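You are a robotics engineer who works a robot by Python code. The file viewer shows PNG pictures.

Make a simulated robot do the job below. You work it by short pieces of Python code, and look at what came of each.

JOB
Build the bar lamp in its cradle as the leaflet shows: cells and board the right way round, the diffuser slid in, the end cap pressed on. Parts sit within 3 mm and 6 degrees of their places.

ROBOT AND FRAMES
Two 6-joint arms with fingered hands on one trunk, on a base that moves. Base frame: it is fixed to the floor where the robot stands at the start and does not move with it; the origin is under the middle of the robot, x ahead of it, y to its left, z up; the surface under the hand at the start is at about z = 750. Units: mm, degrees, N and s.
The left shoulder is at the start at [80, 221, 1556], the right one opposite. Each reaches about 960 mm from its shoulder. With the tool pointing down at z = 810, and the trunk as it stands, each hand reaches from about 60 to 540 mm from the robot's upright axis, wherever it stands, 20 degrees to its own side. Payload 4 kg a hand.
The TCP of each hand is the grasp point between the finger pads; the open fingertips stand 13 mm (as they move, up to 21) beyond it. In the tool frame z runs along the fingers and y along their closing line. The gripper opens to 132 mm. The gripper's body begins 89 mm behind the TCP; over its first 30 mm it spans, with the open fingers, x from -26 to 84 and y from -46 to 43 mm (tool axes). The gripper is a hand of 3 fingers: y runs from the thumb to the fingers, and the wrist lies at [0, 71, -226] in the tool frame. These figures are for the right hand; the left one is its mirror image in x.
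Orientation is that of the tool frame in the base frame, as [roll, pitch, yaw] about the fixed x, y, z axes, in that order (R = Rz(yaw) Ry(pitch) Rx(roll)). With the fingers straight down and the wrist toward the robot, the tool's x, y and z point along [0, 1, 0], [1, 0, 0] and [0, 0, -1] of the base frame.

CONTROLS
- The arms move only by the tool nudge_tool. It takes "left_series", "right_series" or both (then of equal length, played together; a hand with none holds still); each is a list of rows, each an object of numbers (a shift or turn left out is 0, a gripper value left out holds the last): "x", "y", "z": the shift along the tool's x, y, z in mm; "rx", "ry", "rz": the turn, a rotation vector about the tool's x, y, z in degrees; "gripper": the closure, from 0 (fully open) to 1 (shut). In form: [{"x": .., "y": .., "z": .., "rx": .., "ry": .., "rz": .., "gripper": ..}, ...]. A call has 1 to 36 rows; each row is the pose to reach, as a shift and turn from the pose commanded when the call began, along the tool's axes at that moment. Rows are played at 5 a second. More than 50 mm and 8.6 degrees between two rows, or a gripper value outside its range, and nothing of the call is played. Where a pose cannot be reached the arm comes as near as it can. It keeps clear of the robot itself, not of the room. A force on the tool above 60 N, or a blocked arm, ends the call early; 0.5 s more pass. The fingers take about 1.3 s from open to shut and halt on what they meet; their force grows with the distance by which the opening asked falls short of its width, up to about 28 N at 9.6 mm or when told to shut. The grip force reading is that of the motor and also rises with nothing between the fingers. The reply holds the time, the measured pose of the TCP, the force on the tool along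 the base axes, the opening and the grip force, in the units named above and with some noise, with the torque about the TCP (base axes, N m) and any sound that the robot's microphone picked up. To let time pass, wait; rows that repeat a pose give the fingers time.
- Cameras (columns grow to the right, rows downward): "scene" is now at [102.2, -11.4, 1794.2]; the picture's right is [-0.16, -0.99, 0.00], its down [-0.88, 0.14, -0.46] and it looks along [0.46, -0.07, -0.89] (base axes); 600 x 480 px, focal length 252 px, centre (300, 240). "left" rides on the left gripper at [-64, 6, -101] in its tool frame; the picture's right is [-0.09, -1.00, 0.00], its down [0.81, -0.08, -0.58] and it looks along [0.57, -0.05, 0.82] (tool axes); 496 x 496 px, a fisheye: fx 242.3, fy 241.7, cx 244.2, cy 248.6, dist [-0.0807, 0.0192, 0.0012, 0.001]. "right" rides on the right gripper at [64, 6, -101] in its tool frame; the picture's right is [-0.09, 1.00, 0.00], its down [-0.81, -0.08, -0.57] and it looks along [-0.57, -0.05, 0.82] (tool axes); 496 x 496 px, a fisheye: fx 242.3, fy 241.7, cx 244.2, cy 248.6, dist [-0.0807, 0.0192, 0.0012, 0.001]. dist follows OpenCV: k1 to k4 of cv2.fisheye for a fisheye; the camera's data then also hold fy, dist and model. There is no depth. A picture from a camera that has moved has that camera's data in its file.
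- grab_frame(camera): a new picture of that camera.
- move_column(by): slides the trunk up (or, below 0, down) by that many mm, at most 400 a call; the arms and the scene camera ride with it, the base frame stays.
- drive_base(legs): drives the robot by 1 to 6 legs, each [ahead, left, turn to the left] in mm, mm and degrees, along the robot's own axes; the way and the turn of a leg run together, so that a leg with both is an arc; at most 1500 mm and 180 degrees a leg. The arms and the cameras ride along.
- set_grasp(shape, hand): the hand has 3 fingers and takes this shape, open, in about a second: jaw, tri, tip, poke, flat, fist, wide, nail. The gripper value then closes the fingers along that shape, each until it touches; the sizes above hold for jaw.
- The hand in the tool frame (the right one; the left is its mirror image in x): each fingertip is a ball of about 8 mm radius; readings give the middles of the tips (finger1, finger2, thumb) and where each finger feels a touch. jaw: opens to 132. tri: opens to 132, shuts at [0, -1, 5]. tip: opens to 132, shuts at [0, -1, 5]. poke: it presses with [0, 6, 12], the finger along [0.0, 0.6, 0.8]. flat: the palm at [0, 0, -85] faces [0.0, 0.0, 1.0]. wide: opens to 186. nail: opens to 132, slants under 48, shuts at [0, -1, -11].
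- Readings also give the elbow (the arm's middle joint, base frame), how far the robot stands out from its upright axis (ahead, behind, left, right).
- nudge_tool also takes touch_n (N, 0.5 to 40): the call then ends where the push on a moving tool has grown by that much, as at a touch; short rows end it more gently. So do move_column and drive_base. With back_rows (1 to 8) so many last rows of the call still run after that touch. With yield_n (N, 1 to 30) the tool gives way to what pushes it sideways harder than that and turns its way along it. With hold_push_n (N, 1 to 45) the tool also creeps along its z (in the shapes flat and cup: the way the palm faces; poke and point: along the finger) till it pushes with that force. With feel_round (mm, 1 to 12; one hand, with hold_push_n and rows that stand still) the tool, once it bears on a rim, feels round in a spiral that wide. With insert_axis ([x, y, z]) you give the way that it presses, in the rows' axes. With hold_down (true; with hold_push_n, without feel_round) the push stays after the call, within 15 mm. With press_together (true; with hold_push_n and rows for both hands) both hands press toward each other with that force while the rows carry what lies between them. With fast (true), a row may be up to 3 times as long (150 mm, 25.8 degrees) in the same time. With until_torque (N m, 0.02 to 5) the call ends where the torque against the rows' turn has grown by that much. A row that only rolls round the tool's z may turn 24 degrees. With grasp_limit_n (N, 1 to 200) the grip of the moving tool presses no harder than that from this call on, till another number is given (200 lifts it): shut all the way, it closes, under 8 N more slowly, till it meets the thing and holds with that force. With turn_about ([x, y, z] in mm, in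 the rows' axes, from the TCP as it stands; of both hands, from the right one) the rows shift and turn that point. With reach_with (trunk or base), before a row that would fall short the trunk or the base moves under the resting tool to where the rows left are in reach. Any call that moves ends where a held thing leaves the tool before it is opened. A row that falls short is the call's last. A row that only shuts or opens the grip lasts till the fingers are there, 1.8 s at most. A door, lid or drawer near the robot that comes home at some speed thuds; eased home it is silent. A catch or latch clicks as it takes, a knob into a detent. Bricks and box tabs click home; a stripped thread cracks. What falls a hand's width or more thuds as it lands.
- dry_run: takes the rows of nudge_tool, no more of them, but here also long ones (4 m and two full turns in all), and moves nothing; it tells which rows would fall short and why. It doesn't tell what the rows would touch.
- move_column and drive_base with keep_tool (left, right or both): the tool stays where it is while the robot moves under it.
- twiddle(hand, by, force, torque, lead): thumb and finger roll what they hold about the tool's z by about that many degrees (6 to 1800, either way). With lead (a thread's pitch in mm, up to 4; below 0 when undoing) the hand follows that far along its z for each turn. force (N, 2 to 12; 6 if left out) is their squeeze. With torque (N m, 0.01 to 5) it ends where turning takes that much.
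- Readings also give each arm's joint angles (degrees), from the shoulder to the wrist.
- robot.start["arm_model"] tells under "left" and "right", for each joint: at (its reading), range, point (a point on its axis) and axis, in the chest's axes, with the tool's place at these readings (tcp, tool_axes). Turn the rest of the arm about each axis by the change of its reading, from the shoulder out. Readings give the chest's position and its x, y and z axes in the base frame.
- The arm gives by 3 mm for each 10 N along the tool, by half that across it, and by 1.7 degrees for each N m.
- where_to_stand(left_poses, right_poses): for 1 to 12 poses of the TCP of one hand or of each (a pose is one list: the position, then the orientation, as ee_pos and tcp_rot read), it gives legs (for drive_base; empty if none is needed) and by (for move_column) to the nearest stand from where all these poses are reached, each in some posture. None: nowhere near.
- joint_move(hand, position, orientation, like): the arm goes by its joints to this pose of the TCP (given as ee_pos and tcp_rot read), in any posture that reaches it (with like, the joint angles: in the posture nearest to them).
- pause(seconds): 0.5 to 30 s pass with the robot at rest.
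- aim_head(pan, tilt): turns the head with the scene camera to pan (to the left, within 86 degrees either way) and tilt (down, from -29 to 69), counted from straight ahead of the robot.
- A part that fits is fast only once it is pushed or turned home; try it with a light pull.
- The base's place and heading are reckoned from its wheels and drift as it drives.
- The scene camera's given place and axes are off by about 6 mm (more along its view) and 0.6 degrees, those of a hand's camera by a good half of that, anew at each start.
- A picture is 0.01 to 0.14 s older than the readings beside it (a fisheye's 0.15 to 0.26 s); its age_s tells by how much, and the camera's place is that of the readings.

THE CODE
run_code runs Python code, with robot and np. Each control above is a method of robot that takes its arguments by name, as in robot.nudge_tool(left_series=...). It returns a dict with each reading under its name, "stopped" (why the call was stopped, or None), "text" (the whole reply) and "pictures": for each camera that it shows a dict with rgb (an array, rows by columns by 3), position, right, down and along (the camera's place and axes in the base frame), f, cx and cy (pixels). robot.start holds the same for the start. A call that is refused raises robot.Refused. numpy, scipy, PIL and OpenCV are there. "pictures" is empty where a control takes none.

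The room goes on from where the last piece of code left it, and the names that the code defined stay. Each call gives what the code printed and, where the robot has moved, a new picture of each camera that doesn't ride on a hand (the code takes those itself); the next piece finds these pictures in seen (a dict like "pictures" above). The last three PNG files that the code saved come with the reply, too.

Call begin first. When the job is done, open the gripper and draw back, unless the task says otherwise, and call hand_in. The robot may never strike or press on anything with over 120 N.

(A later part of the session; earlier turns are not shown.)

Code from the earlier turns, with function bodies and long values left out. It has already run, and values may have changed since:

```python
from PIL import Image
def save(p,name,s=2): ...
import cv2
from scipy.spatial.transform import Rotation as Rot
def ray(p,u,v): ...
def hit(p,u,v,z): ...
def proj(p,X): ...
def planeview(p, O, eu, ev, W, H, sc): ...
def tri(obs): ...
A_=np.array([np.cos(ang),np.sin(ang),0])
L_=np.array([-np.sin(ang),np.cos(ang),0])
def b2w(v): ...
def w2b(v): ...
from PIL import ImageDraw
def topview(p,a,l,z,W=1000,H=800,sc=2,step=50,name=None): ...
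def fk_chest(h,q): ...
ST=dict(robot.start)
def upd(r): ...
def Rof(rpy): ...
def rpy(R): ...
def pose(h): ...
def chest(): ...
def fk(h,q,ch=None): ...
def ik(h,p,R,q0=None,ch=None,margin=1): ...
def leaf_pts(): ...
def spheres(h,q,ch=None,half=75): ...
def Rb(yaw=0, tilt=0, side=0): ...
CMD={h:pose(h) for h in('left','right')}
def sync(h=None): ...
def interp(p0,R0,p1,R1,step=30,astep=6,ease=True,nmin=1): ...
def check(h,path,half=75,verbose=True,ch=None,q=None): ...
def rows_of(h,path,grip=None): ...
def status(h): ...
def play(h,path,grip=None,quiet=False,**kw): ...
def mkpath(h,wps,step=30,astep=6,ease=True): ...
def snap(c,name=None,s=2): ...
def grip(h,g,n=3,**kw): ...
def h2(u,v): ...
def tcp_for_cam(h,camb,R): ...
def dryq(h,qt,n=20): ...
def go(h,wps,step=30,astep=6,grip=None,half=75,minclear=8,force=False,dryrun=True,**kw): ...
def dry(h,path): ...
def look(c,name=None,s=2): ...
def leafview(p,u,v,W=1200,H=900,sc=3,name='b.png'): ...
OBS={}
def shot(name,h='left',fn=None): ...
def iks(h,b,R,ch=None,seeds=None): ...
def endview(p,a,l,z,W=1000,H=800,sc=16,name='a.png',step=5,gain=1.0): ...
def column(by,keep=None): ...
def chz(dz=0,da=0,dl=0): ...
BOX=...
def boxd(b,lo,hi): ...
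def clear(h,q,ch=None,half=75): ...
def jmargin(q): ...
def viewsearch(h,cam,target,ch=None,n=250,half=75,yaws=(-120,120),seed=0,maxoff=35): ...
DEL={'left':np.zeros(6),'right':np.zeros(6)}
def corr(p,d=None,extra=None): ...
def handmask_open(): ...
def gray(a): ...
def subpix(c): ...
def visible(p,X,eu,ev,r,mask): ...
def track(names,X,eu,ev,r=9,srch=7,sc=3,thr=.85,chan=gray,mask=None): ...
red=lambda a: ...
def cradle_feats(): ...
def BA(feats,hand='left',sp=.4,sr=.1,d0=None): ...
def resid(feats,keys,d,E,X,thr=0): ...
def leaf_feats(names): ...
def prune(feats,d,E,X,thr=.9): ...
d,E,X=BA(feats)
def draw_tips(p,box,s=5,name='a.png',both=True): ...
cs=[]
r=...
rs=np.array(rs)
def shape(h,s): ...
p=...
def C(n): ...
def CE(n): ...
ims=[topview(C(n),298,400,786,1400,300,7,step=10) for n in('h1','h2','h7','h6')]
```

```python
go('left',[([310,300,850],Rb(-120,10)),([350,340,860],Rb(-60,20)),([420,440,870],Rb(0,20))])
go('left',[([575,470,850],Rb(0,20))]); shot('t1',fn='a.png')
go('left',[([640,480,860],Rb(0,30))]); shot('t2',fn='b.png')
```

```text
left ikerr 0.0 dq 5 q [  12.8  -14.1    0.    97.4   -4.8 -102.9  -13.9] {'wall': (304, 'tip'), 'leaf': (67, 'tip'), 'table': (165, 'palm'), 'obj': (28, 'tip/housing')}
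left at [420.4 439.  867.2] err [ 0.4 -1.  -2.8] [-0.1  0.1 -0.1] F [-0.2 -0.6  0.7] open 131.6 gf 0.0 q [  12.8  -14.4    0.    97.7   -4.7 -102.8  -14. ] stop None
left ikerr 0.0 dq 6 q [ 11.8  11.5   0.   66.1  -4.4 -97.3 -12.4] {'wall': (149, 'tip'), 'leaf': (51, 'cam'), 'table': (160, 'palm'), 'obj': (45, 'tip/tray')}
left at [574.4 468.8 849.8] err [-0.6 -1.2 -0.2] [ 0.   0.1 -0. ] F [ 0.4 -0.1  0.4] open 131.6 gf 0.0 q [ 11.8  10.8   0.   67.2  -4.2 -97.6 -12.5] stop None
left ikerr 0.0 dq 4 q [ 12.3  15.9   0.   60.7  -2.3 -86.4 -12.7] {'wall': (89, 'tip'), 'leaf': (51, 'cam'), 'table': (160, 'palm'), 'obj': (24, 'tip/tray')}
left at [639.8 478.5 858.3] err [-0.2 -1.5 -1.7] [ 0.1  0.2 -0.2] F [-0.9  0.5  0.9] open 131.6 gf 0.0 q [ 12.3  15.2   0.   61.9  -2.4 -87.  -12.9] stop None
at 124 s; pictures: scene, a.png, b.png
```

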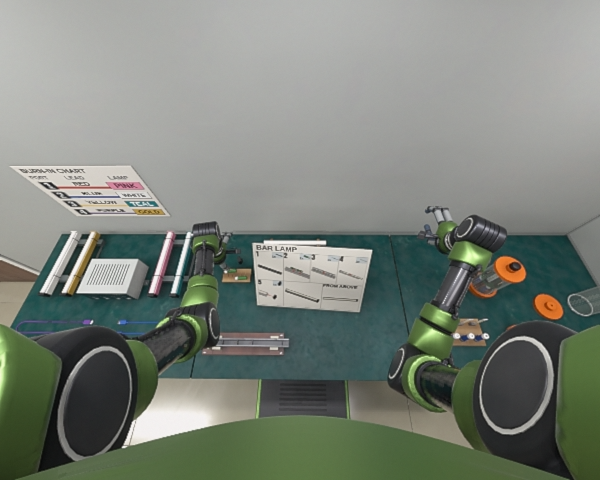

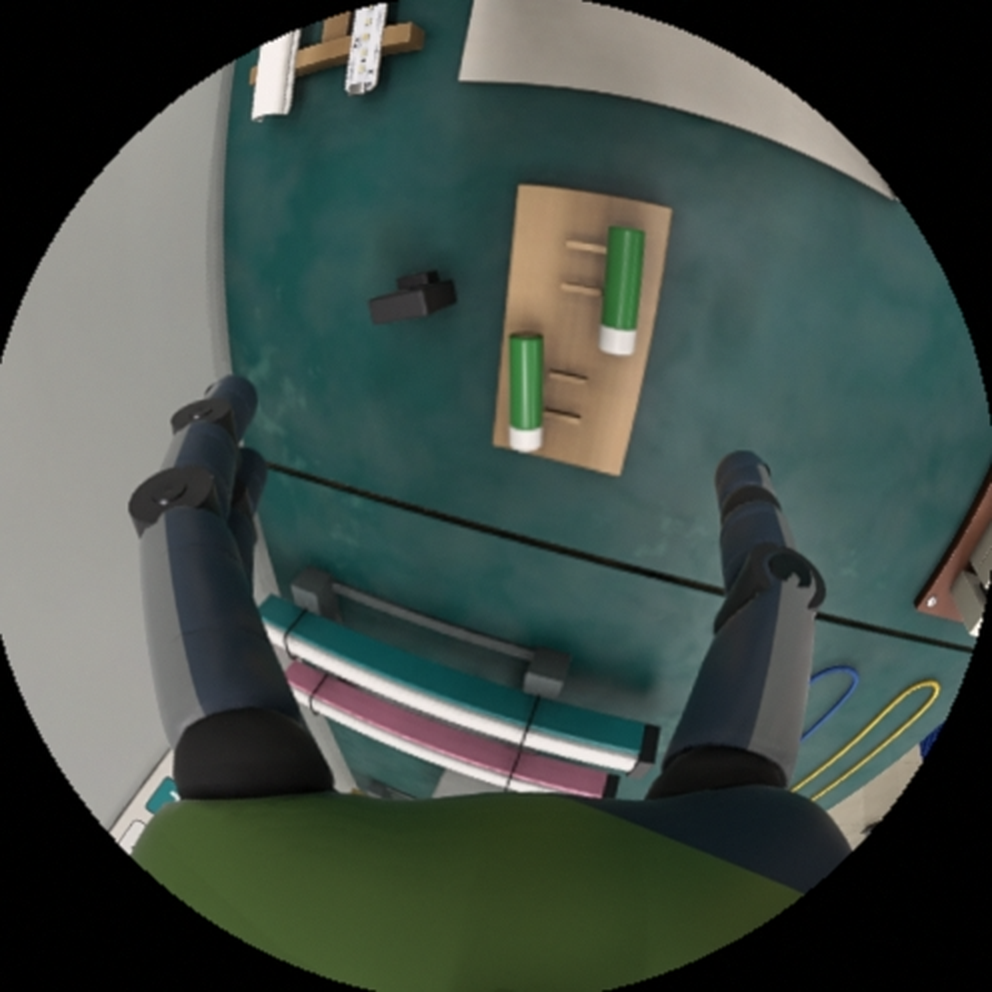

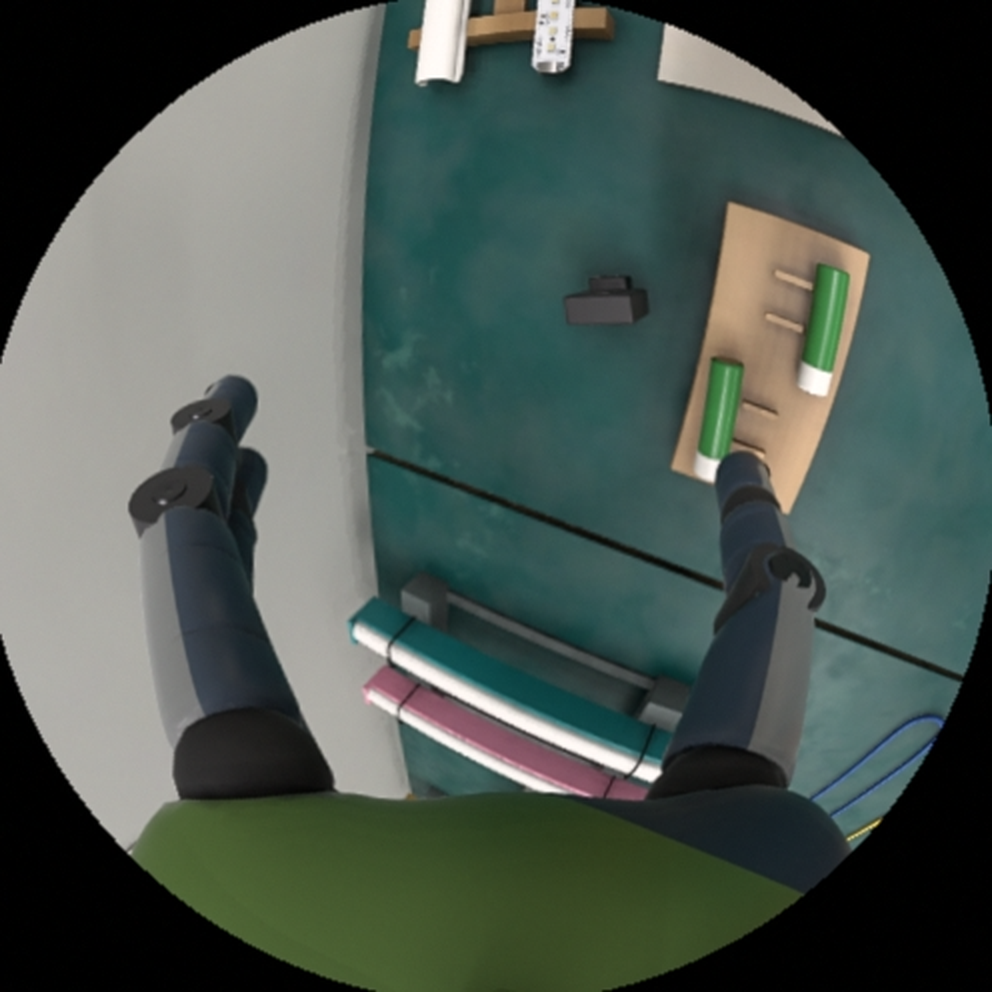

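```python
go('left',[([580,490,860],Rb(20,20)),([565,500,845],Rb(90,12))]); shot('t3',fn='a.png')
go('left',[([580,490,840],Rb(178,0))]); shot('t4',fn='b.png')
for n in('t1','t2','t3','t4'): pass
ims=[topview(C(n),610,440,768,700,700,4.5,step=10) for n in('t1','t2','t3','t4')]
Image.fromarray(np.vstack([np.hstack(ims[:2]),np.hstack(ims[2:])])).save('c.png')
```

```text
left ikerr 0.0 dq 5 q [ 18.1  14.5   0.   60.8  26.4 -85.7  66.7] {'wall': (93, 'tip'), 'leaf': (60, 'cam'), 'table': (159, 'palm'), 'obj': (25, 'tip/tray')}
left at [565.6 499.  843.5] err [ 0.6 -1.  -1.5] [-0.1  0.2  0. ] F [-0.3  1.2  0.6] open 131.6 gf 0.1 q [ 18.3  14.1   0.   61.6  26.4 -86.1  66.7] stop None
left ikerr 0.0 dq 8 q [ 16.6   4.6   0.   71.2  19.7 -39.2 149.3] {'wall': (140, 'fing'), 'leaf': (89, 'fing'), 'table': (157, 'palm'), 'obj': (31, 'tip/tray')}
left at [581.1 490.1 838.1] err [ 1.1  0.1 -1.9] [ 0.3 -0.1 -0.1] F [ 0.  -0.4  0.3] open 131.6 gf 0.1 q [ 16.7   4.1   0.   72.   19.7 -39.1 149.1] stop None
at 134 s; pictures: scene, a.png, b.png, c.png
```

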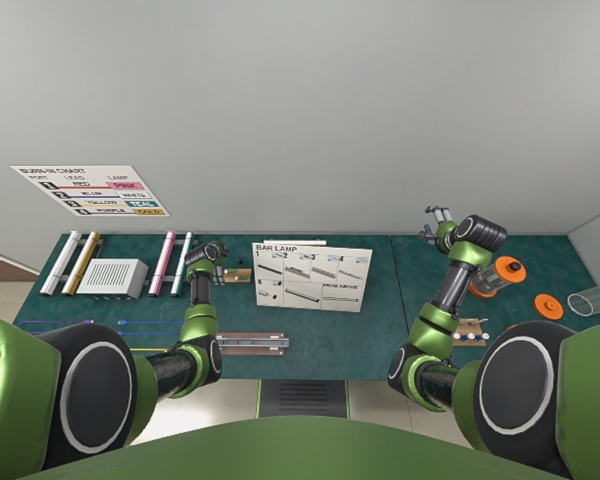

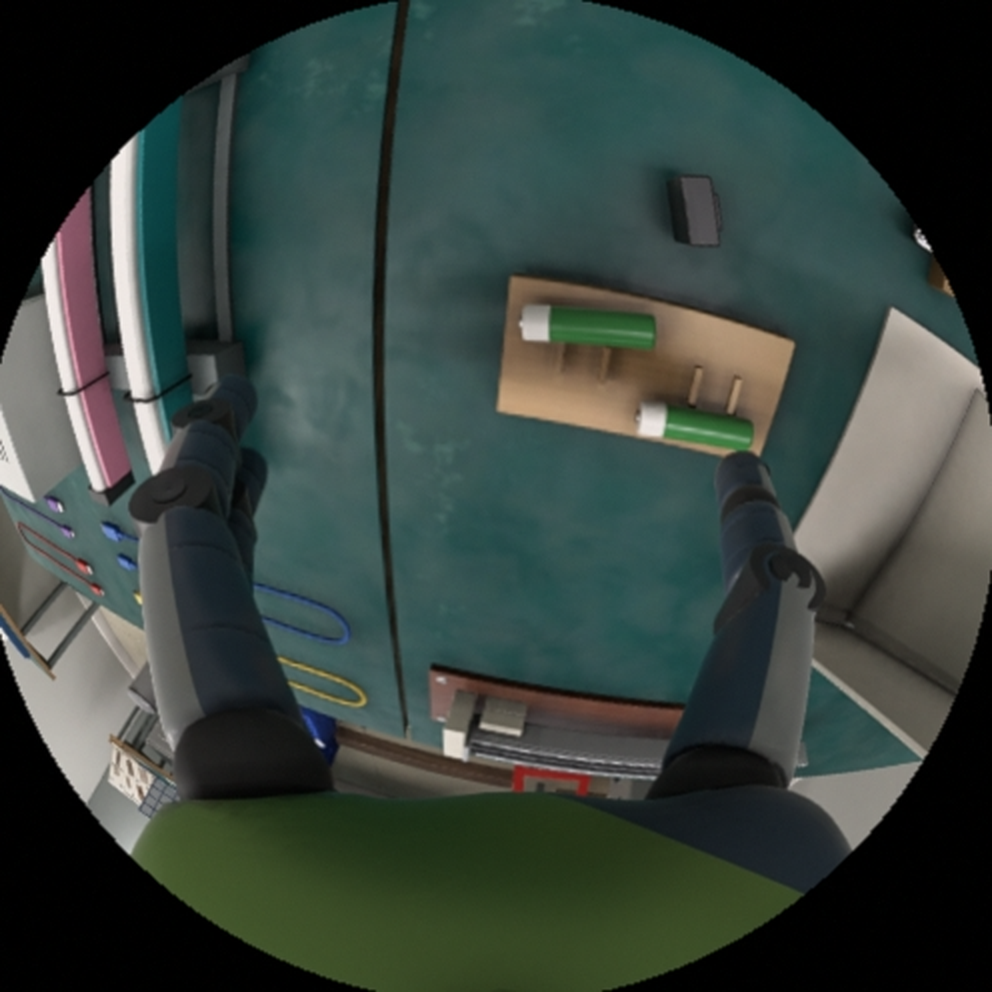

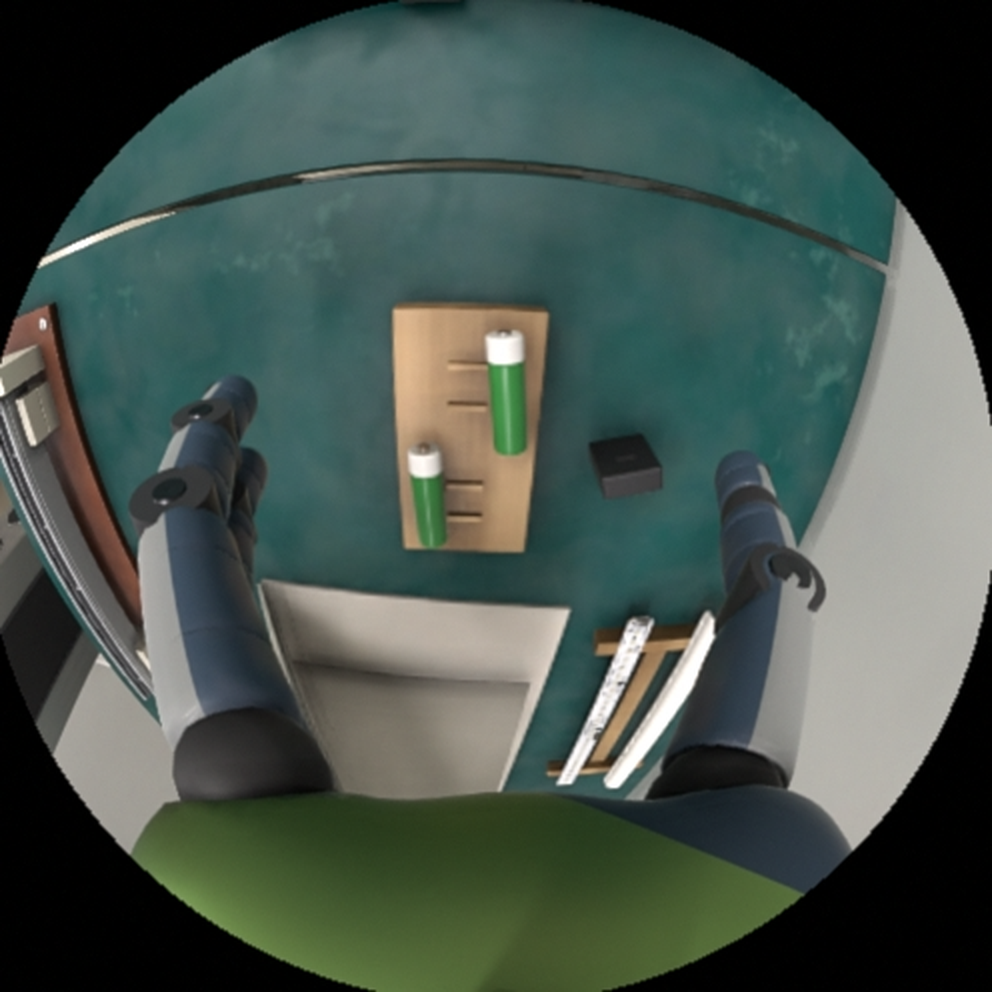

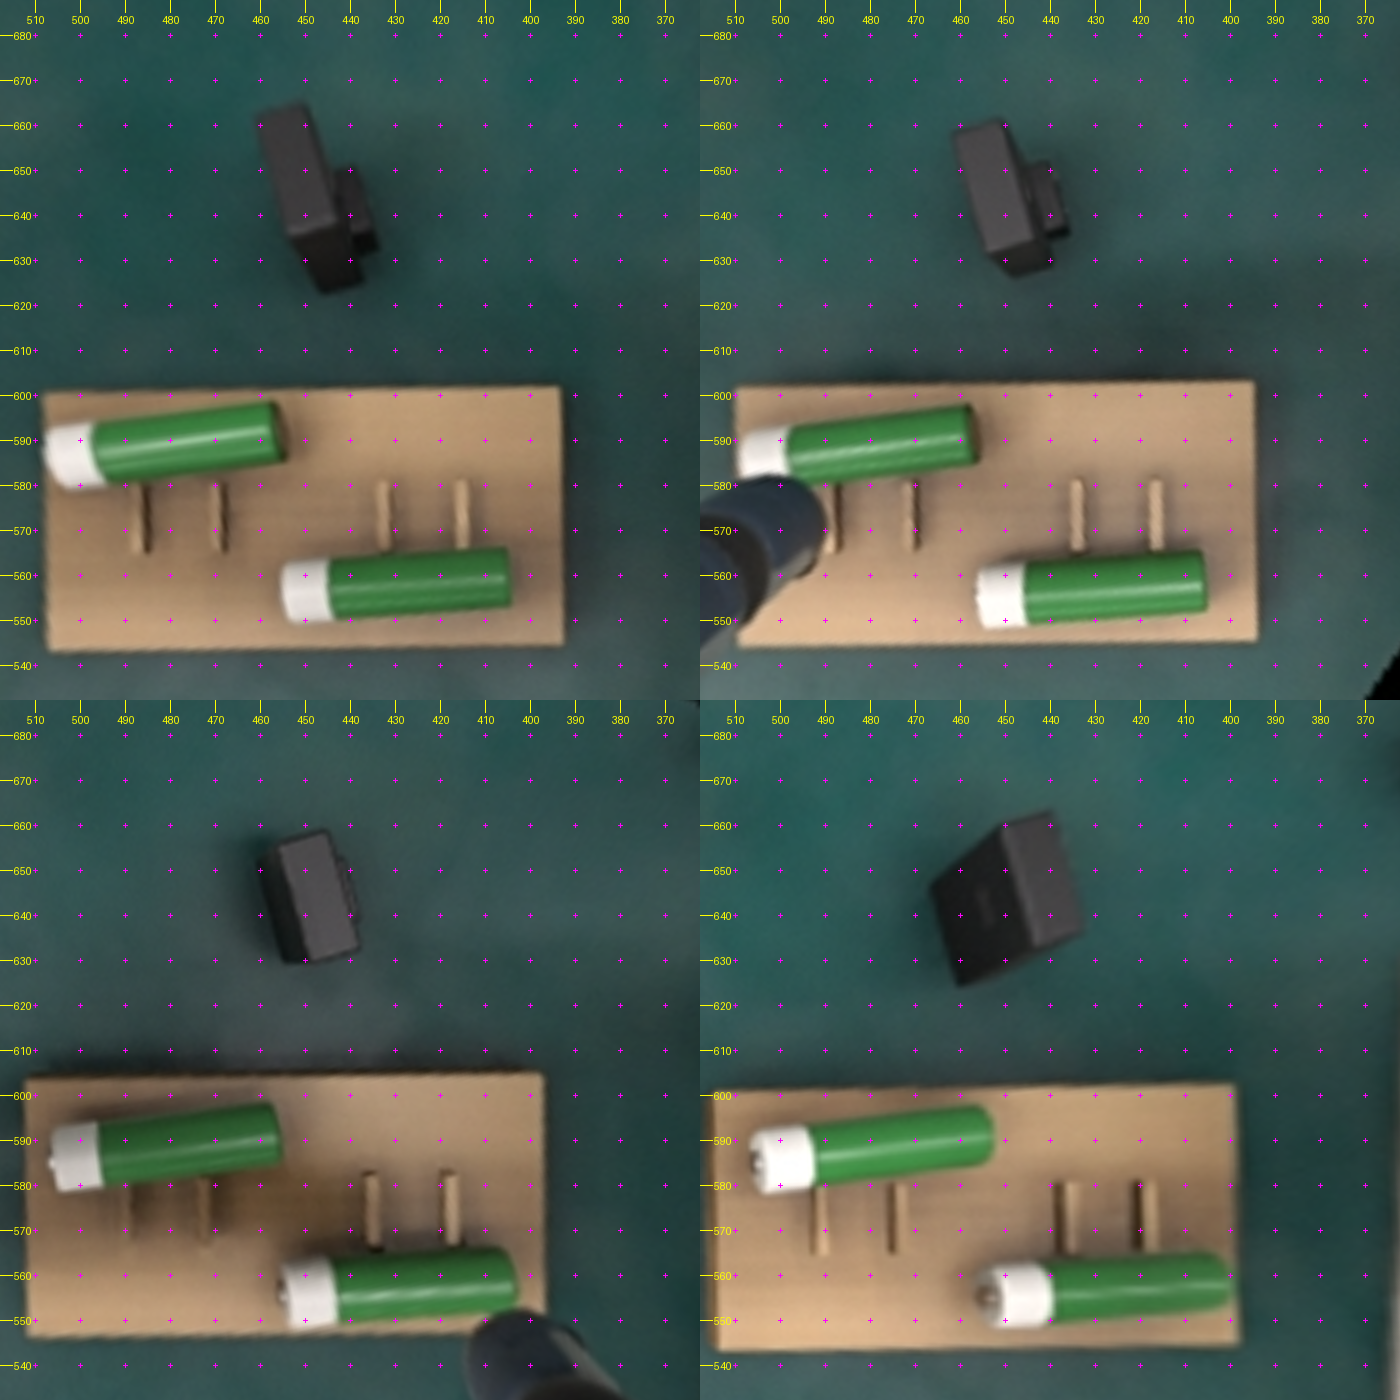

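```python
def fine(h,b,R=None,n=3,tol=.35,step=10,**kw):
    # bring the MEASURED pose to the target
    pt=b2w(b); R=CMD[h][1] if R is None else R
    for i in range(n):
        p,Rm=pose(h); dp=pt-p; dR=R@Rm.T
        if np.linalg.norm(dp)<tol and np.degrees(Rot.from_matrix(dR).magnitude())<.15: break
        path=interp(*CMD[h],CMD[h][0]+dp,dR@CMD[h][1],step,3,True); path+=[path[-1]]
        r=play(h,path,quiet=True,**kw)
        if r['stopped']: break
    p,Rm=pose(h); print('fine',w2b(p),'err',w2b(p-pt).round(2).tolist(),np.degrees(w2b(Rot.from_matrix(Rm@R.T).as_rotvec())).round(2).tolist(),'F',w2b(ST[h+'_ft_force']),'it',i)
X,res=tri([(C('t1'),*h2(519,184)),(C('t2'),*h2(728,201)),(C('t3'),*h2(794,341)),(C('t4'),*h2(524,551))]); print(w2b(X),res)
X,res=tri([(C('t1'),*h2(620,476)),(C('t2'),*h2(790,513)),(C('t3'),*h2(497,410)),(C('t4'),*h2(393,310))]); print(w2b(X),res)
X,res=tri([(C('t3'),*h2(519,324)),(C('t4'),*h2(504,333))]); print('nubB',w2b(X),res)
X,res=tri([(C('t3'),*h2(637,417)),(C('t4'),*h2(424,448))]); print('nubA',w2b(X),res)
grip('left',0.75)
RA=Rb(182.5)
go('left',[([557.5,429,805],RA)],half=25)
fine('left',[557.5,429,800],RA)
p=shot('a1',fn='a.png'); print(ST['left_fingertips'])
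topview(corr(p),560,430,767.5,1000,700,8,step=10,name='b.png')
```

```text
[603.8 393.4 760.3] [array([-0. ,  0.6]), array([-0.4, -0.6]), array([0.4, 0.5]), array([-0.1, -0.4])]
[542.3 512.  760.2] [array([0.2, 0.5]), array([-0.8, -0.6]), array([0.7, 1.1]), array([ 0.3, -0.7])]
nubB [585.2 506.4 771.3] [array([0.2, 0.4]), array([ 0.4, -0.3])]
nubA [555.9 455.3 769.7] [array([0.2, 0.5]), array([ 0.4, -0.3])]
left at [581.  489.9 838.1] err [ 1.  -0.1 -1.9] [ 0.3 -0.1 -0.1] F [-0.3  0.   0. ] open 31.6 gf 0.0 q [ 16.7   4.    0.   72.   19.7 -39.1 149.1] stop None
left ikerr 0.0 dq 7 q [  7.4   1.1   0.   69.    7.2 -30.5 169.4] {'wall': (176, 'fing'), 'leaf': (53, 'palm'), 'table': (122, 'palm'), 'obj': (6, 'tip/tray')}
Traceback (most recent call last):
  File "code37", line 18, in <module>
    go('left',[([557.5,429,805],RA)],half=25)
    ~~^^^^^^^^^^^^^^^^^^^^^^^^^^^^^^^^^^^^^^^
  File "code16", line 5, in go
    if not force and (e>4 or min(v[0] for v in w.values())<minclear): raise RuntimeError('path not ok')
                                                                      ^^^^^^^^^^^^^^^^^^^^^^^^^^^^^^^^^
RuntimeError: path not ok
at 136 s; pictures: scene
```

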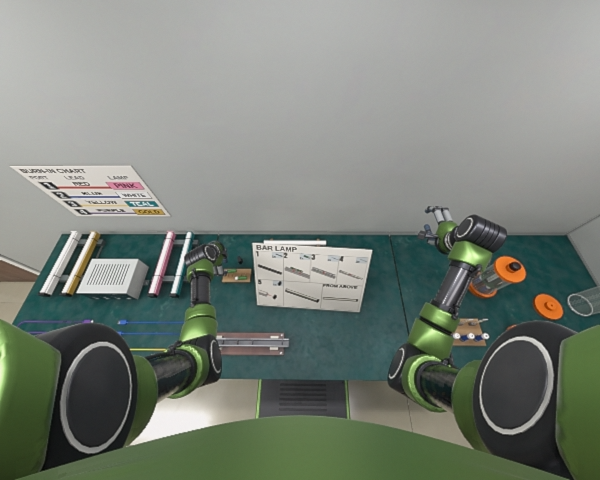

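```python
BOX['tray']=([542,392,750],[605,513,777]); BOX['cap']=([626,436,750],[660,460,782])
RA=Rb(181)
go('left',[([557.5,429,805],RA)],half=25)
fine('left',[557.5,429,800],RA)
p=shot('a1',fn='a.png'); print(ST['left_fingertips'])
topview(corr(p),560,440,767.5,1000,700,7,step=10,name='b.png')
```

```text
left ikerr 0.0 dq 6 q [  7.7   1.1   0.   69.    9.4 -30.7 166.2] {'wall': (176, 'fing'), 'leaf': (53, 'palm'), 'table': (122, 'palm'), 'obj': (14, 'tip/tray')}
left at [557.7 429.1 803.9] err [ 0.2  0.1 -1.1] [ 0.3  0.1 -0.2] F [-0.3  0.8 -0.2] open 32.0 gf 0.1 q [  7.7   0.6   0.   69.8   9.  -30.8 166.1] stop None
fine [557.1 427.7 801.3] err [-0.38, -1.33, 1.3] [0.3, -0.1, -0.3] F [-0.3 -0.2  0.3] it 2
[[-11.8, 23.4, 4.5], [12.9, 23.8, 4.7], [0.0, -24.6, 4.0]]
at 140 s; pictures: scene, a.png, b.png
```

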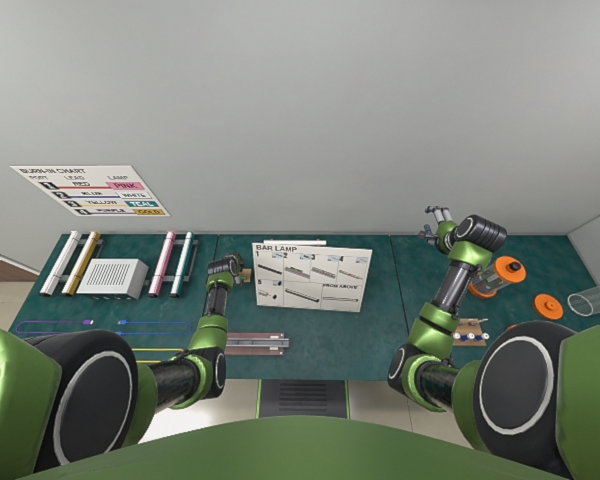

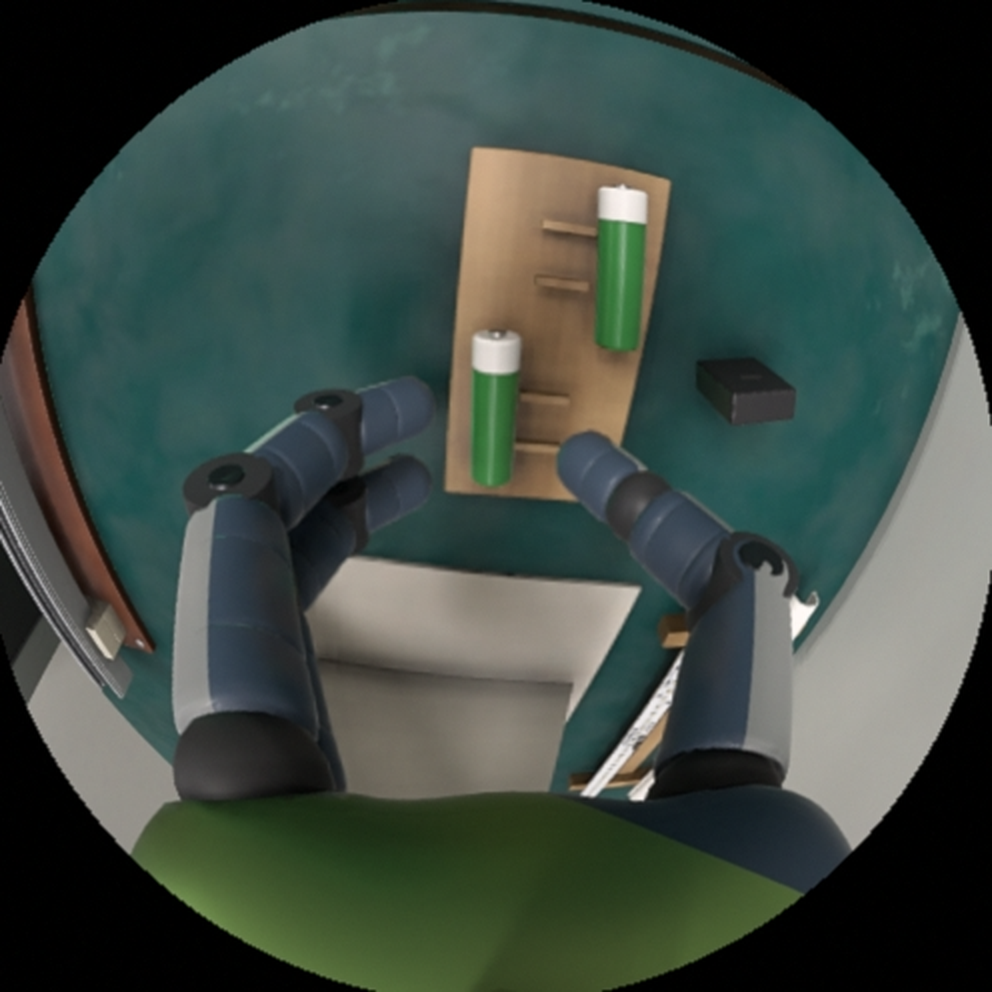

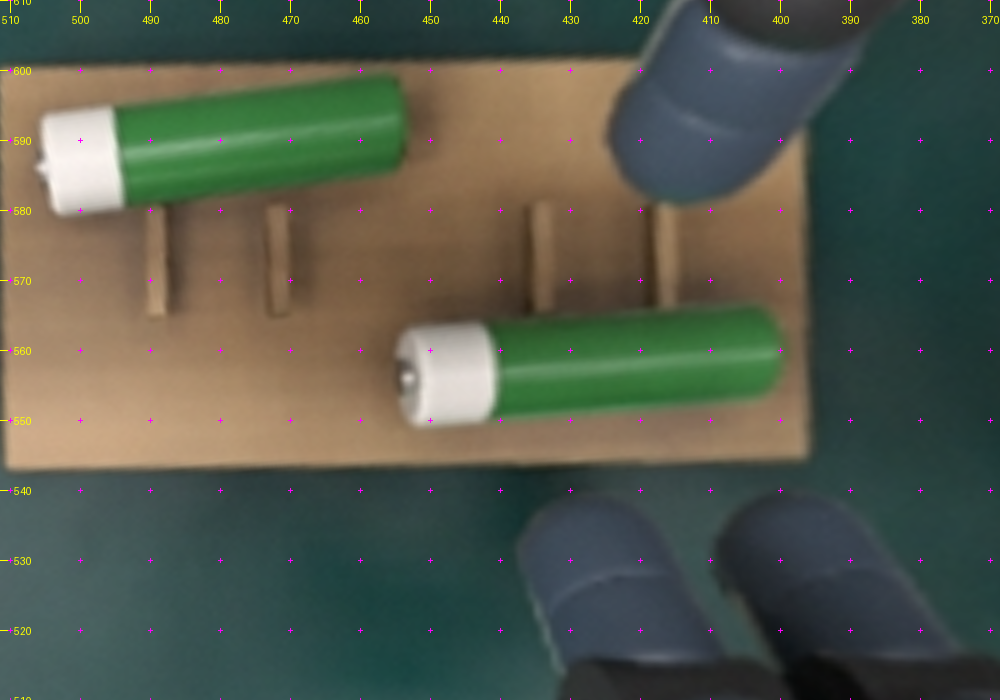

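```python
def rel(h,d,n=2,quiet=True,**kw):
    p=(CMD[h][0]+b2w(d),CMD[h][1]); return play(h,[p]*n,quiet=quiet,**kw)
status('left')
for ax in range(3):
    p0=pose('left')[0]; c0=CMD['left'][0]; out=[]
    for s_ in (1,1,1,1,1,-1,-1,-1,-1,-1):
        d=np.zeros(3); d[ax]=.6*s_; rel('left',d); out.append((round(w2b(CMD['left'][0]-c0)[ax],1),w2b(pose('left')[0]-p0).round(1).tolist()))
    print(ax,out)
status('left'); print(ST['time_s'])
```

```text
left at [556.8 427.7 801.2] err [ 0.1 -1.8 -1.3] [ 0.2 -0.3 -0. ] F [-1.  -0.   0.4] open 32.0 gf 0.2 q [  7.8   0.5   0.   69.2   9.7 -30.2 165.4] stop None
0 [(np.float64(0.6), [1.1, 1.7, 0.5]), (np.float64(1.2), [0.8, 2.2, 0.1]), (np.float64(1.8), [1.6, 2.0, -0.5]), (np.float64(2.4), [1.8, 2.0, -0.5]), (np.float64(3.0), [3.6, -0.2, -1.3]), (np.float64(2.4), [3.8, -0.3, -1.4]), (np.float64(1.8), [3.0, 0.1, -0.4]), (np.float64(1.2), [2.9, 0.2, -0.4]), (np.float64(0.6), [0.1, 2.2, 1.1]), (np.float64(0.0), [-0.1, 1.8, -0.1])]
1 [(np.float64(0.6), [0.2, -0.3, 0.4]), (np.float64(1.2), [-0.3, 0.0, -0.6]), (np.float64(1.8), [0.5, 1.5, 0.0]), (np.float64(2.4), [0.3, 1.8, 0.0]), (np.float64(3.0), [0.6, 2.5, -1.5]), (np.float64(2.4), [0.6, 2.3, -1.1]), (np.float64(1.8), [0.0, 2.1, -1.0]), (np.float64(1.2), [-0.1, 1.8, -1.0]), (np.float64(0.6), [0.2, 0.3, -0.8]), (np.float64(0.0), [0.0, 0.3, -0.6])]
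2 [(np.float64(0.6), [0.7, -0.9, 0.7]), (np.float64(1.2), [0.6, -1.2, 1.1]), (np.float64(1.8), [0.5, -1.2, 1.8]), (np.float64(2.4), [0.2, -1.3, 1.8]), (np.float64(3.0), [0.7, 0.8, 3.4]), (np.float64(2.4), [0.4, 0.7, 2.9]), (np.float64(1.8), [1.4, 0.2, 1.5]), (np.float64(1.2), [1.4, -0.3, 1.8]), (np.float64(0.6), [-0.0, -1.3, 0.7]), (np.float64(0.0), [0.7, -0.4, 0.9])]
left at [557.4 429.4 801.4] err [ 0.7 -0.1 -1.1] [ 0.2 -0.3 -0. ] F [-0.4 -0.4  0.1] open 32.0 gf 0.1 q [  7.9   0.6   0.   69.2   9.8 -30.2 165.2] stop None
156.6
at 157 s; pictures: scene
```

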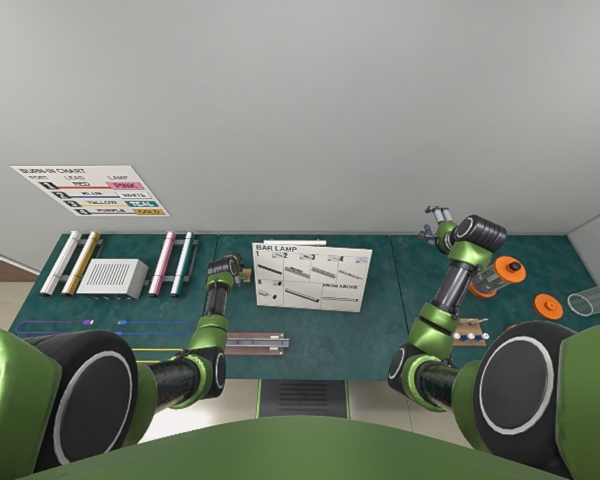

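```python
ref=shot('r0'); O=b2w([575,465,762]); 
def patch(p,W): return cv2.GaussianBlur(gray(planeview(p,O,-L_,-A_,W[0],W[1],6)),(0,0),1)
T=patch(corr(ref),(600,330)); p0=pose('left')[0]; c0=CMD['left'][0]
for d in ([.6,0,0],)*5+([0,.6,0],)*5+([-.6,-.6,0],)*5:
    rel('left',d); p=shot('tmp'); 
    s_=subpix(cv2.matchTemplate(patch(corr(p),(660,390)),T,cv2.TM_CCOEFF_NORMED))
    q=dict(corr(ref)); q['rgb']=p['rgb']; s2=subpix(cv2.matchTemplate(patch(q,(720,450)),T,cv2.TM_CCOEFF_NORMED))
    print('cmd',w2b(CMD['left'][0]-c0)[:2],'read',w2b(pose('left')[0]-p0),'seen move',np.array([s2[1]/6-10,s2[0]/6-10]),'resid vs read',np.array([-(s_[1]/6-5),-(s_[0]/6-5)]).round(2).tolist(),ST['left_joint angles'])
```

```text
cmd [ 0.6 -0. ] read [ 0.3 -0.  -1.1] seen move [ 0.7 -0.3] resid vs read [-1.48, -2.1] [7.9, 0.7, 0.0, 69.0, 9.7, -30.2, 165.3]
cmd [ 1.2 -0. ] read [ 0.2 -0.1 -1.2] seen move [ 0.5 -0.4] resid vs read [-1.26, -2.03] [7.9, 0.7, 0.0, 69.0, 9.7, -30.2, 165.3]
cmd [ 1.8 -0. ] read [ 0.9 -0.6 -0.2] seen move [ 1.4 -0.6] resid vs read [-0.33, -1.18] [7.8, 0.8, 0.0, 69.0, 9.7, -30.2, 165.4]
cmd [ 2.4 -0. ] read [ 2.9 -0.4 -0.6] seen move [ 2.9 -0.3] resid vs read [-0.98, -0.9] [7.8, 1.0, 0.0, 68.7, 9.7, -30.2, 165.4]
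cmd [ 3. -0.] read [ 2.9 -0.5 -0.6] seen move [ 2.8 -0.4] resid vs read [-0.99, -0.95] [7.8, 1.0, 0.0, 68.7, 9.7, -30.2, 165.4]
cmd [3.  0.6] read [ 2.9 -0.5 -0.6] seen move [ 2.8 -0.4] resid vs read [-0.99, -0.95] [7.8, 1.0, 0.0, 68.7, 9.7, -30.2, 165.4]
cmd [3.  1.2] read [ 3.1  2.3 -1.2] seen move [3.6 0.9] resid vs read [-0.57, -0.85] [8.0, 1.2, 0.0, 68.5, 9.9, -30.2, 165.0]
cmd [3.  1.8] read [3.9 1.2 1.3] seen move [3.5 0.9] resid vs read [-0.15, -0.76] [8.1, 1.1, 0.0, 68.6, 10.1, -30.2, 164.8]
cmd [3.  2.4] read [ 2.2  2.  -0.5] seen move [3.1 2.5] resid vs read [-1.05, -1.09] [8.2, 1.1, 0.0, 68.6, 10.2, -30.2, 164.6]
cmd [3. 3.] read [ 2.2  1.9 -0.5] seen move [3.  2.2] resid vs read [-0.99, -0.87] [8.2, 1.1, 0.0, 68.6, 10.2, -30.2, 164.6]
cmd [2.4 2.4] read [ 2.2  1.9 -0.5] seen move [3.1 2.2] resid vs read [-0.97, -0.96] [8.2, 1.1, 0.0, 68.6, 10.2, -30.2, 164.6]
cmd [1.8 1.8] read [2.  1.4 0.3] seen move [1.7 1.8] resid vs read [-0.24, -1.39] [8.2, 0.9, 0.0, 68.8, 10.1, -30.2, 164.7]
cmd [1.2 1.2] read [ 1.5  0.8 -0.4] seen move [1.6 0.5] resid vs read [-0.17, -1.35] [8.0, 0.9, 0.0, 68.9, 9.9, -30.2, 165.1]
cmd [0.6 0.6] read [ 0.4  0.4 -0.7] seen move [0.6 0.1] resid vs read [0.35, -1.49] [7.9, 0.7, 0.0, 69.1, 9.8, -30.2, 165.1]
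cmd [0. 0.] read [-0.4 -0.7 -0.4] seen move [ 0.5 -0.1] resid vs read [0.14, -1.61] [7.9, 0.7, 0.0, 69.1, 9.8, -30.2, 165.2]
at 175 s; pictures: scene
```

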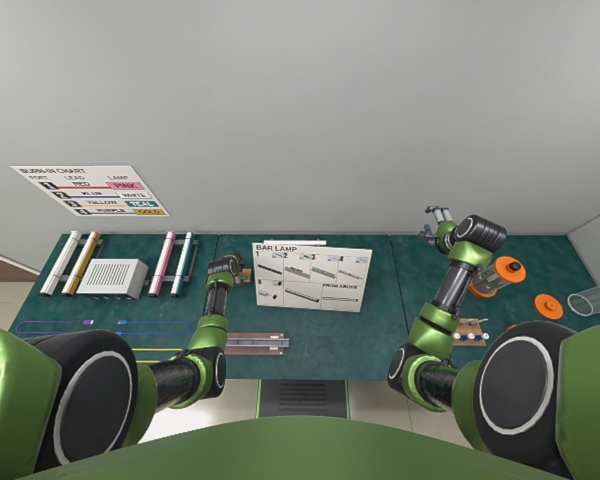

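```python
def lin(h,b=None,R=None,d=None,step=10,astep=3,grip=None,hold=1,quiet=False,**kw):
    p=CMD[h][0]+b2w(d) if d is not None else (b2w(b) if b is not None else CMD[h][0]); R=CMD[h][1] if R is None else R
    path=interp(*CMD[h],p,R,step,astep,True); path+=[path[-1]]*hold
    return play(h,path,grip,quiet,**kw)
print('cmd',w2b(CMD['left'][0]))
lin('left',[557.5,427,785],RA)
lin('left',[557.5,427,776],RA,step=3,touch_n=2.5)
p=shot('a2',fn='a.png')
```

```text
cmd [556.7 429.5 802.5]
left at [557.8 427.4 782.8] err [ 0.3  0.4 -2.2] [ 0.3 -0.1 -0.3] F [ 0.   0.  -0.3] open 32.0 gf 0.0 q [  7.4   2.2   0.   63.9  10.3 -26.6 164.8] stop None
STOPPED stopped in row 6 (left hand): the force on the tool changed by as much as was asked; the commanded pose now lies on the row's line, as far along as the tool got
left at [559.2 426.5 777.8] err [0. 0. 0.] [0. 0. 0.] F [ 0.3 -0.6  0.1] open 31.5 gf 0.0 q [  7.5   2.9   0.   61.9  11.  -25.2 164.1] stop stopped in row 6 (left hand): the force on the tool changed by as much as was asked; the commanded pose now lies on the row's line, as far along as the tool got
at 178 s; pictures: scene, a.png
```

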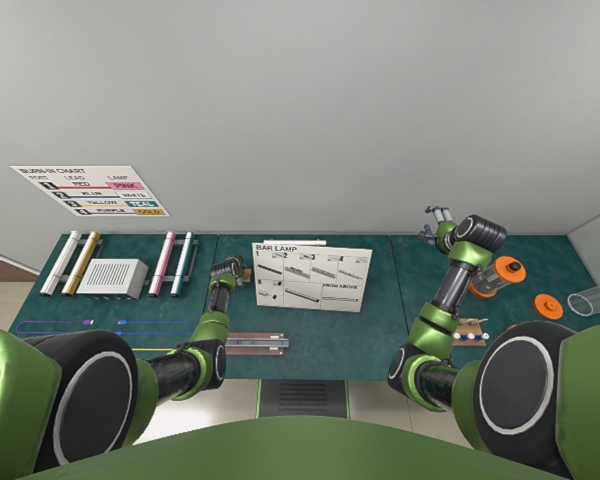

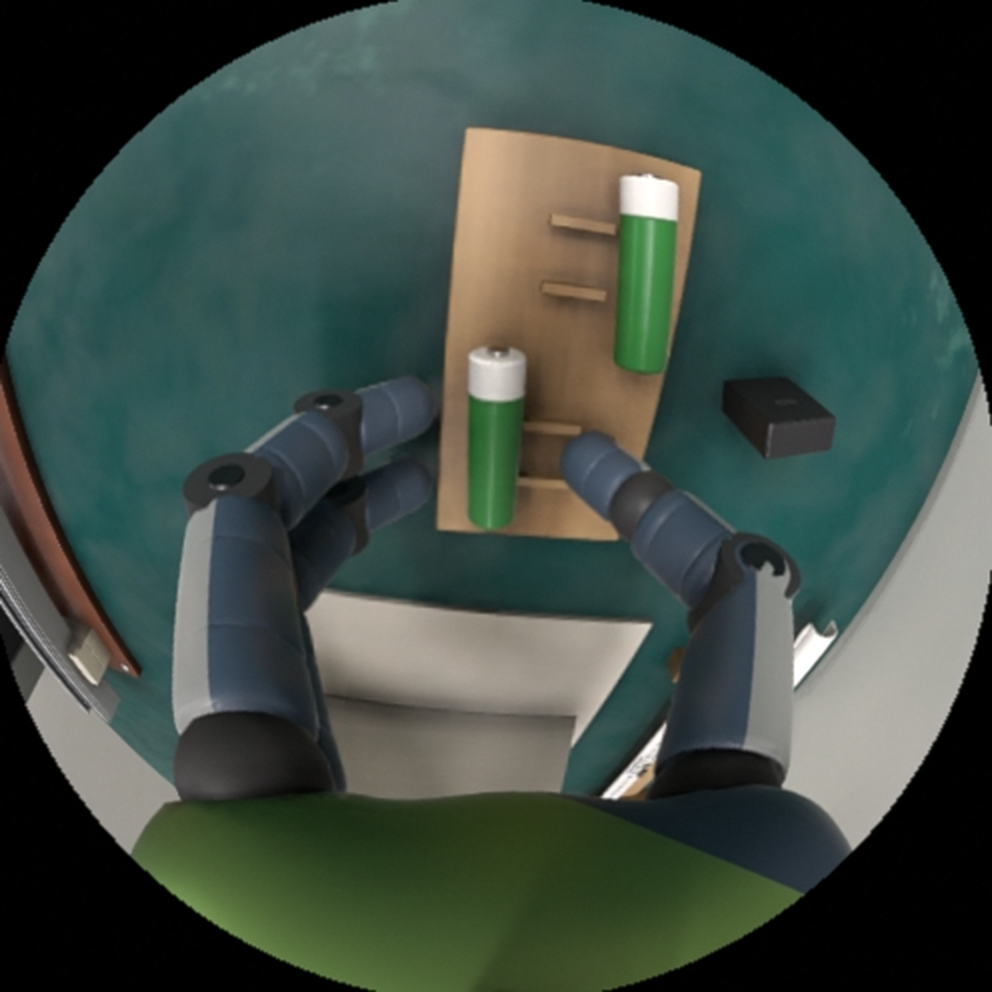

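```python
r=upd(robot.pause(seconds=.6)); print('\n'.join(l for l in r['text'].split('\n') if l.startswith('left') or 'sound' in l))
def brief(r,h='left'):
    ks=[k for k in r if k.startswith(h) and k.split('_',1)[1] not in('ee_pos','tcp_rot','joint angles','elbow','shape','ft_force','ft_torque')]
    print(w2b(r[h+'_ee_pos']),'F',w2b(r[h+'_ft_force']),'T',np.round(w2b(r[h+'_ft_torque']),2).tolist(),{k.split('_',1)[1]:r[k] for k in ks},{k:r[k] for k in r if 'sound' in k or 'hear' in k},r['stopped'])
for i in range(4):
    r=rel('left',[0,0,-1],n=4); brief(r)
    if r['left_mean force'][2]>1.5: break
p=shot('a2',fn='a.png')
```

```text
left_ee_pos: [703.0, 5.9, 775.6]
left_tcp_rot: [-179.8, 0.3, -126.2]
left_ft_force: [0.4, -0.4, 1.4]
left_mean force: [0.3, -0.76, 1.58]
left_ft_torque: [-0.08, -0.04, 0.02]
left_opening: 31.4
left_grip_force: 0.0
left_shape: jaw
left_fingertips: [[-11.8, 23.4, 4.5], [12.9, 23.8, 4.7], [0.3, -26.3, 3.2]]
left_touch: [-, -, [1.6, -27.0, 14.5]]
left_joint angles: [7.5, 3.0, 0.0, 61.7, 11.1, -25.1, 163.9]
left_elbow: [387.5, 192.7, 1183.3]
Traceback (most recent call last):
  File "code42", line 7, in <module>
    r=rel('left',[0,0,-1],n=4); brief(r)
                                ~~~~~^^^
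  File "code42", line 4, in brief
    ks=[k for k in r if k.startswith(h) and k.split('_',1)[1] not in('ee_pos','tcp_rot','joint angles','elbow','shape','ft_force','ft_torque')]
                                            ~~~~~~~~~~~~~~^^^
IndexError: list index out of range
at 183 s; pictures: scene
```

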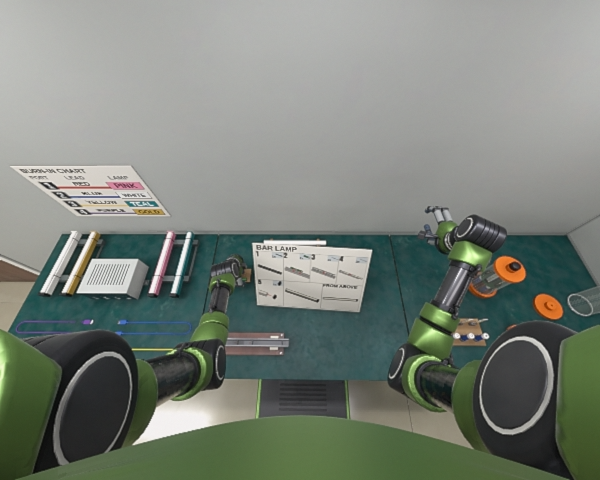

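```python
def brief(r,h='left'):
    skip=('ee_pos','tcp_rot','joint angles','elbow','shape','ft_force','ft_torque')
    ks=[k for k in r if k.startswith(h+'_') and k.split('_',1)[1] not in skip]
    oth={k:r[k] for k in r if not k.startswith(('left_','right_')) and k not in robot.start}
    print(w2b(r[h+'_ee_pos']),'F',w2b(r[h+'_ft_force']),'T',np.round(w2b(r[h+'_ft_torque']),2).tolist(),{k.split('_',1)[1]:r[k] for k in ks},oth,r['stopped'])
brief(ST)
r=rel('left',[-1,0,1.6],n=3); brief(r)
r=play('left',[CMD['left']]*8,grip=1.0,grasp_limit_n=6,quiet=True); brief(r)
p=shot('a3',fn='a.png'); brief(ST)
```

```text
[559.1 426.8 775.4] F [ 0.6 -0.   2.8] T [-0.0, -0.11, -0.01] {'opening': 31.5, 'grip_force': 0.0, 'fingertips': [[-11.8, 23.4, 4.5], [12.9, 23.8, 4.7], [0.3, -25.3, 3.9]], 'mean force': [0.75, -0.15, 3.72], 'touch': [None, None, [2.3, -26.5, 14.2]]} {"right joints allow a turn about the tool's z of": [210.0, -130.0], "left joints allow a turn about the tool's z of": [110.0, 0.0], 'stopped in row 6 (left hand)': "the force on the tool changed by as much as was asked; the commanded pose now lies on the row's line, as far along as the tool got"} None
[557.9 427.  777.2] F [ 0.4 -0.7  0.2] T [-0.02, -0.0, 0.01] {'mean force': [-0.05, -0.61, 1.16], 'opening': 32.2, 'grip_force': 0.1, 'fingertips': [[-11.8, 23.4, 4.5], [12.9, 23.8, 4.7], [-0.3, -26.0, 3.1]], 'touch': [None, None, [-1.0, -25.1, 12.3]]} {"left joints allow a turn about the tool's z of": [110.0, 0.0]} None
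[557.6 426.9 778.1] F [ 2.6 -0.5  2.3] T [0.04, -0.03, -0.02] {'mean force': [0.92, -1.36, 2.82], 'opening': 14.2, 'grip_force': 6.2, 'fingertips': [[-11.6, 12.8, 5.6], [11.9, 13.7, 5.6], [0.2, -20.4, 4.6]], 'touch': [[-12.5, 7.9, 5.5], [12.6, 6.7, 6.0], [-5.4, -22.5, 13.8]]} {"left joints allow a turn about the tool's z of": [110.0, 0.0]} None
[557.6 426.9 778.1] F [1.  0.4 3.6] T [-0.03, -0.06, -0.06] {'opening': 14.2, 'grip_force': 5.7, 'fingertips': [[-11.6, 12.8, 5.6], [11.9, 13.7, 5.6], [0.2, -20.4, 4.6]], 'mean force': [1.04, -1.25, 3.08], 'touch': [[-11.5, 6.6, 5.2], [11.4, 7.0, 6.4], [-5.5, -22.2, 13.7]]} {"right joints allow a turn about the tool's z of": [210.0, -130.0], "left joints allow a turn about the tool's z of": [110.0, 0.0], 'stopped in row 6 (left hand)': "the force on the tool changed by as much as was asked; the commanded pose now lies on the row's line, as far along as the tool got"} None
at 195 s; pictures: scene, a.png
```

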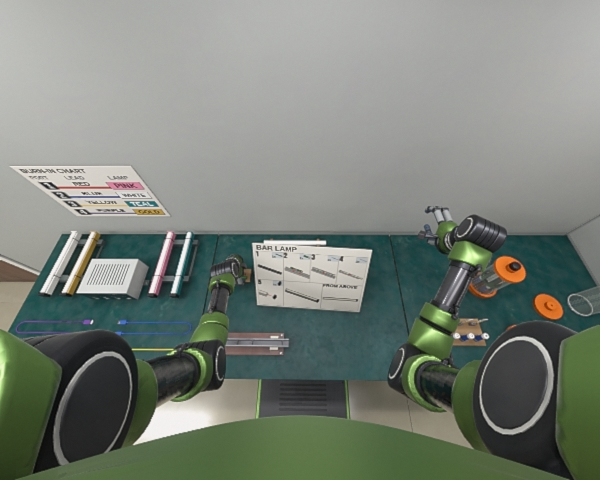

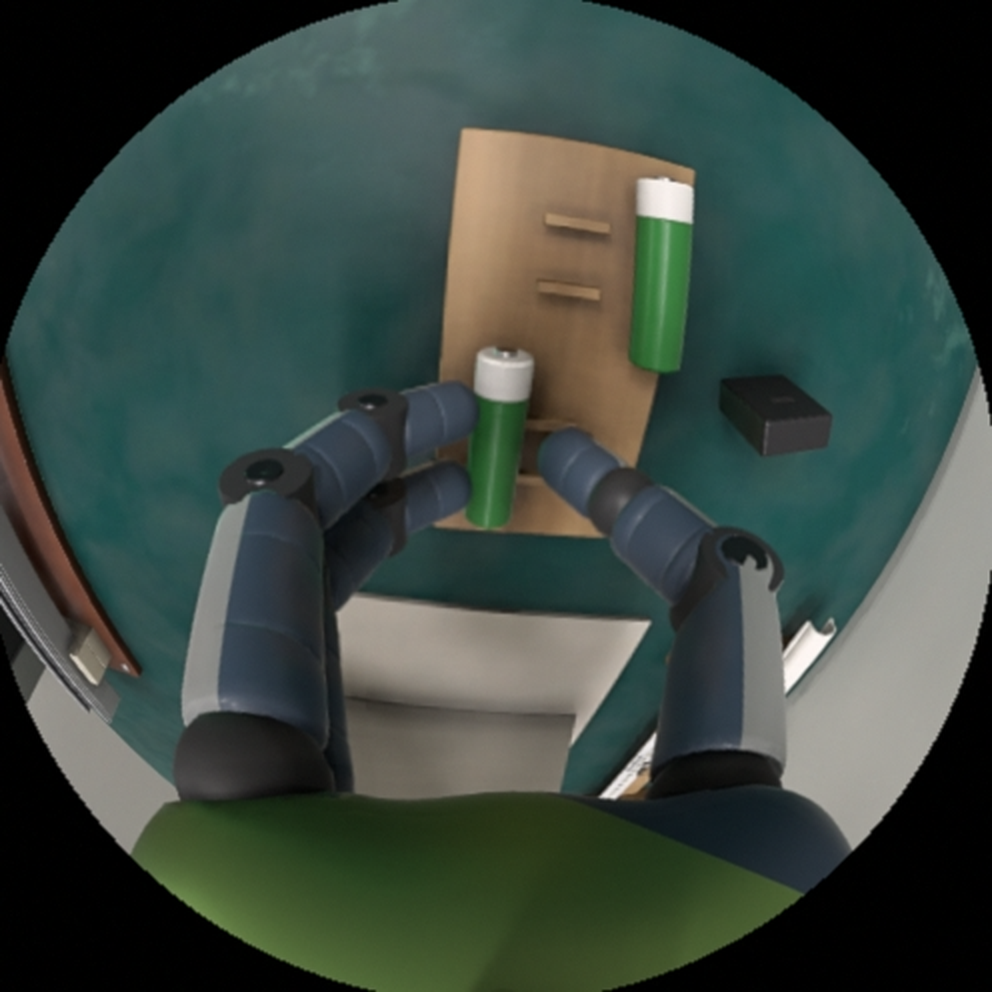

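```python
p=snap('left'); p['hand']='left'; OBS['a4']=p
ims=[topview(C(n),578,455,765,900,480,6,step=10) for n in('a1','a2','a3','a4')]
Image.fromarray(np.vstack([np.hstack(ims[:2]),np.hstack(ims[2:])])).save('a.png')
```

```text
at 199 s; pictures: a.png
```

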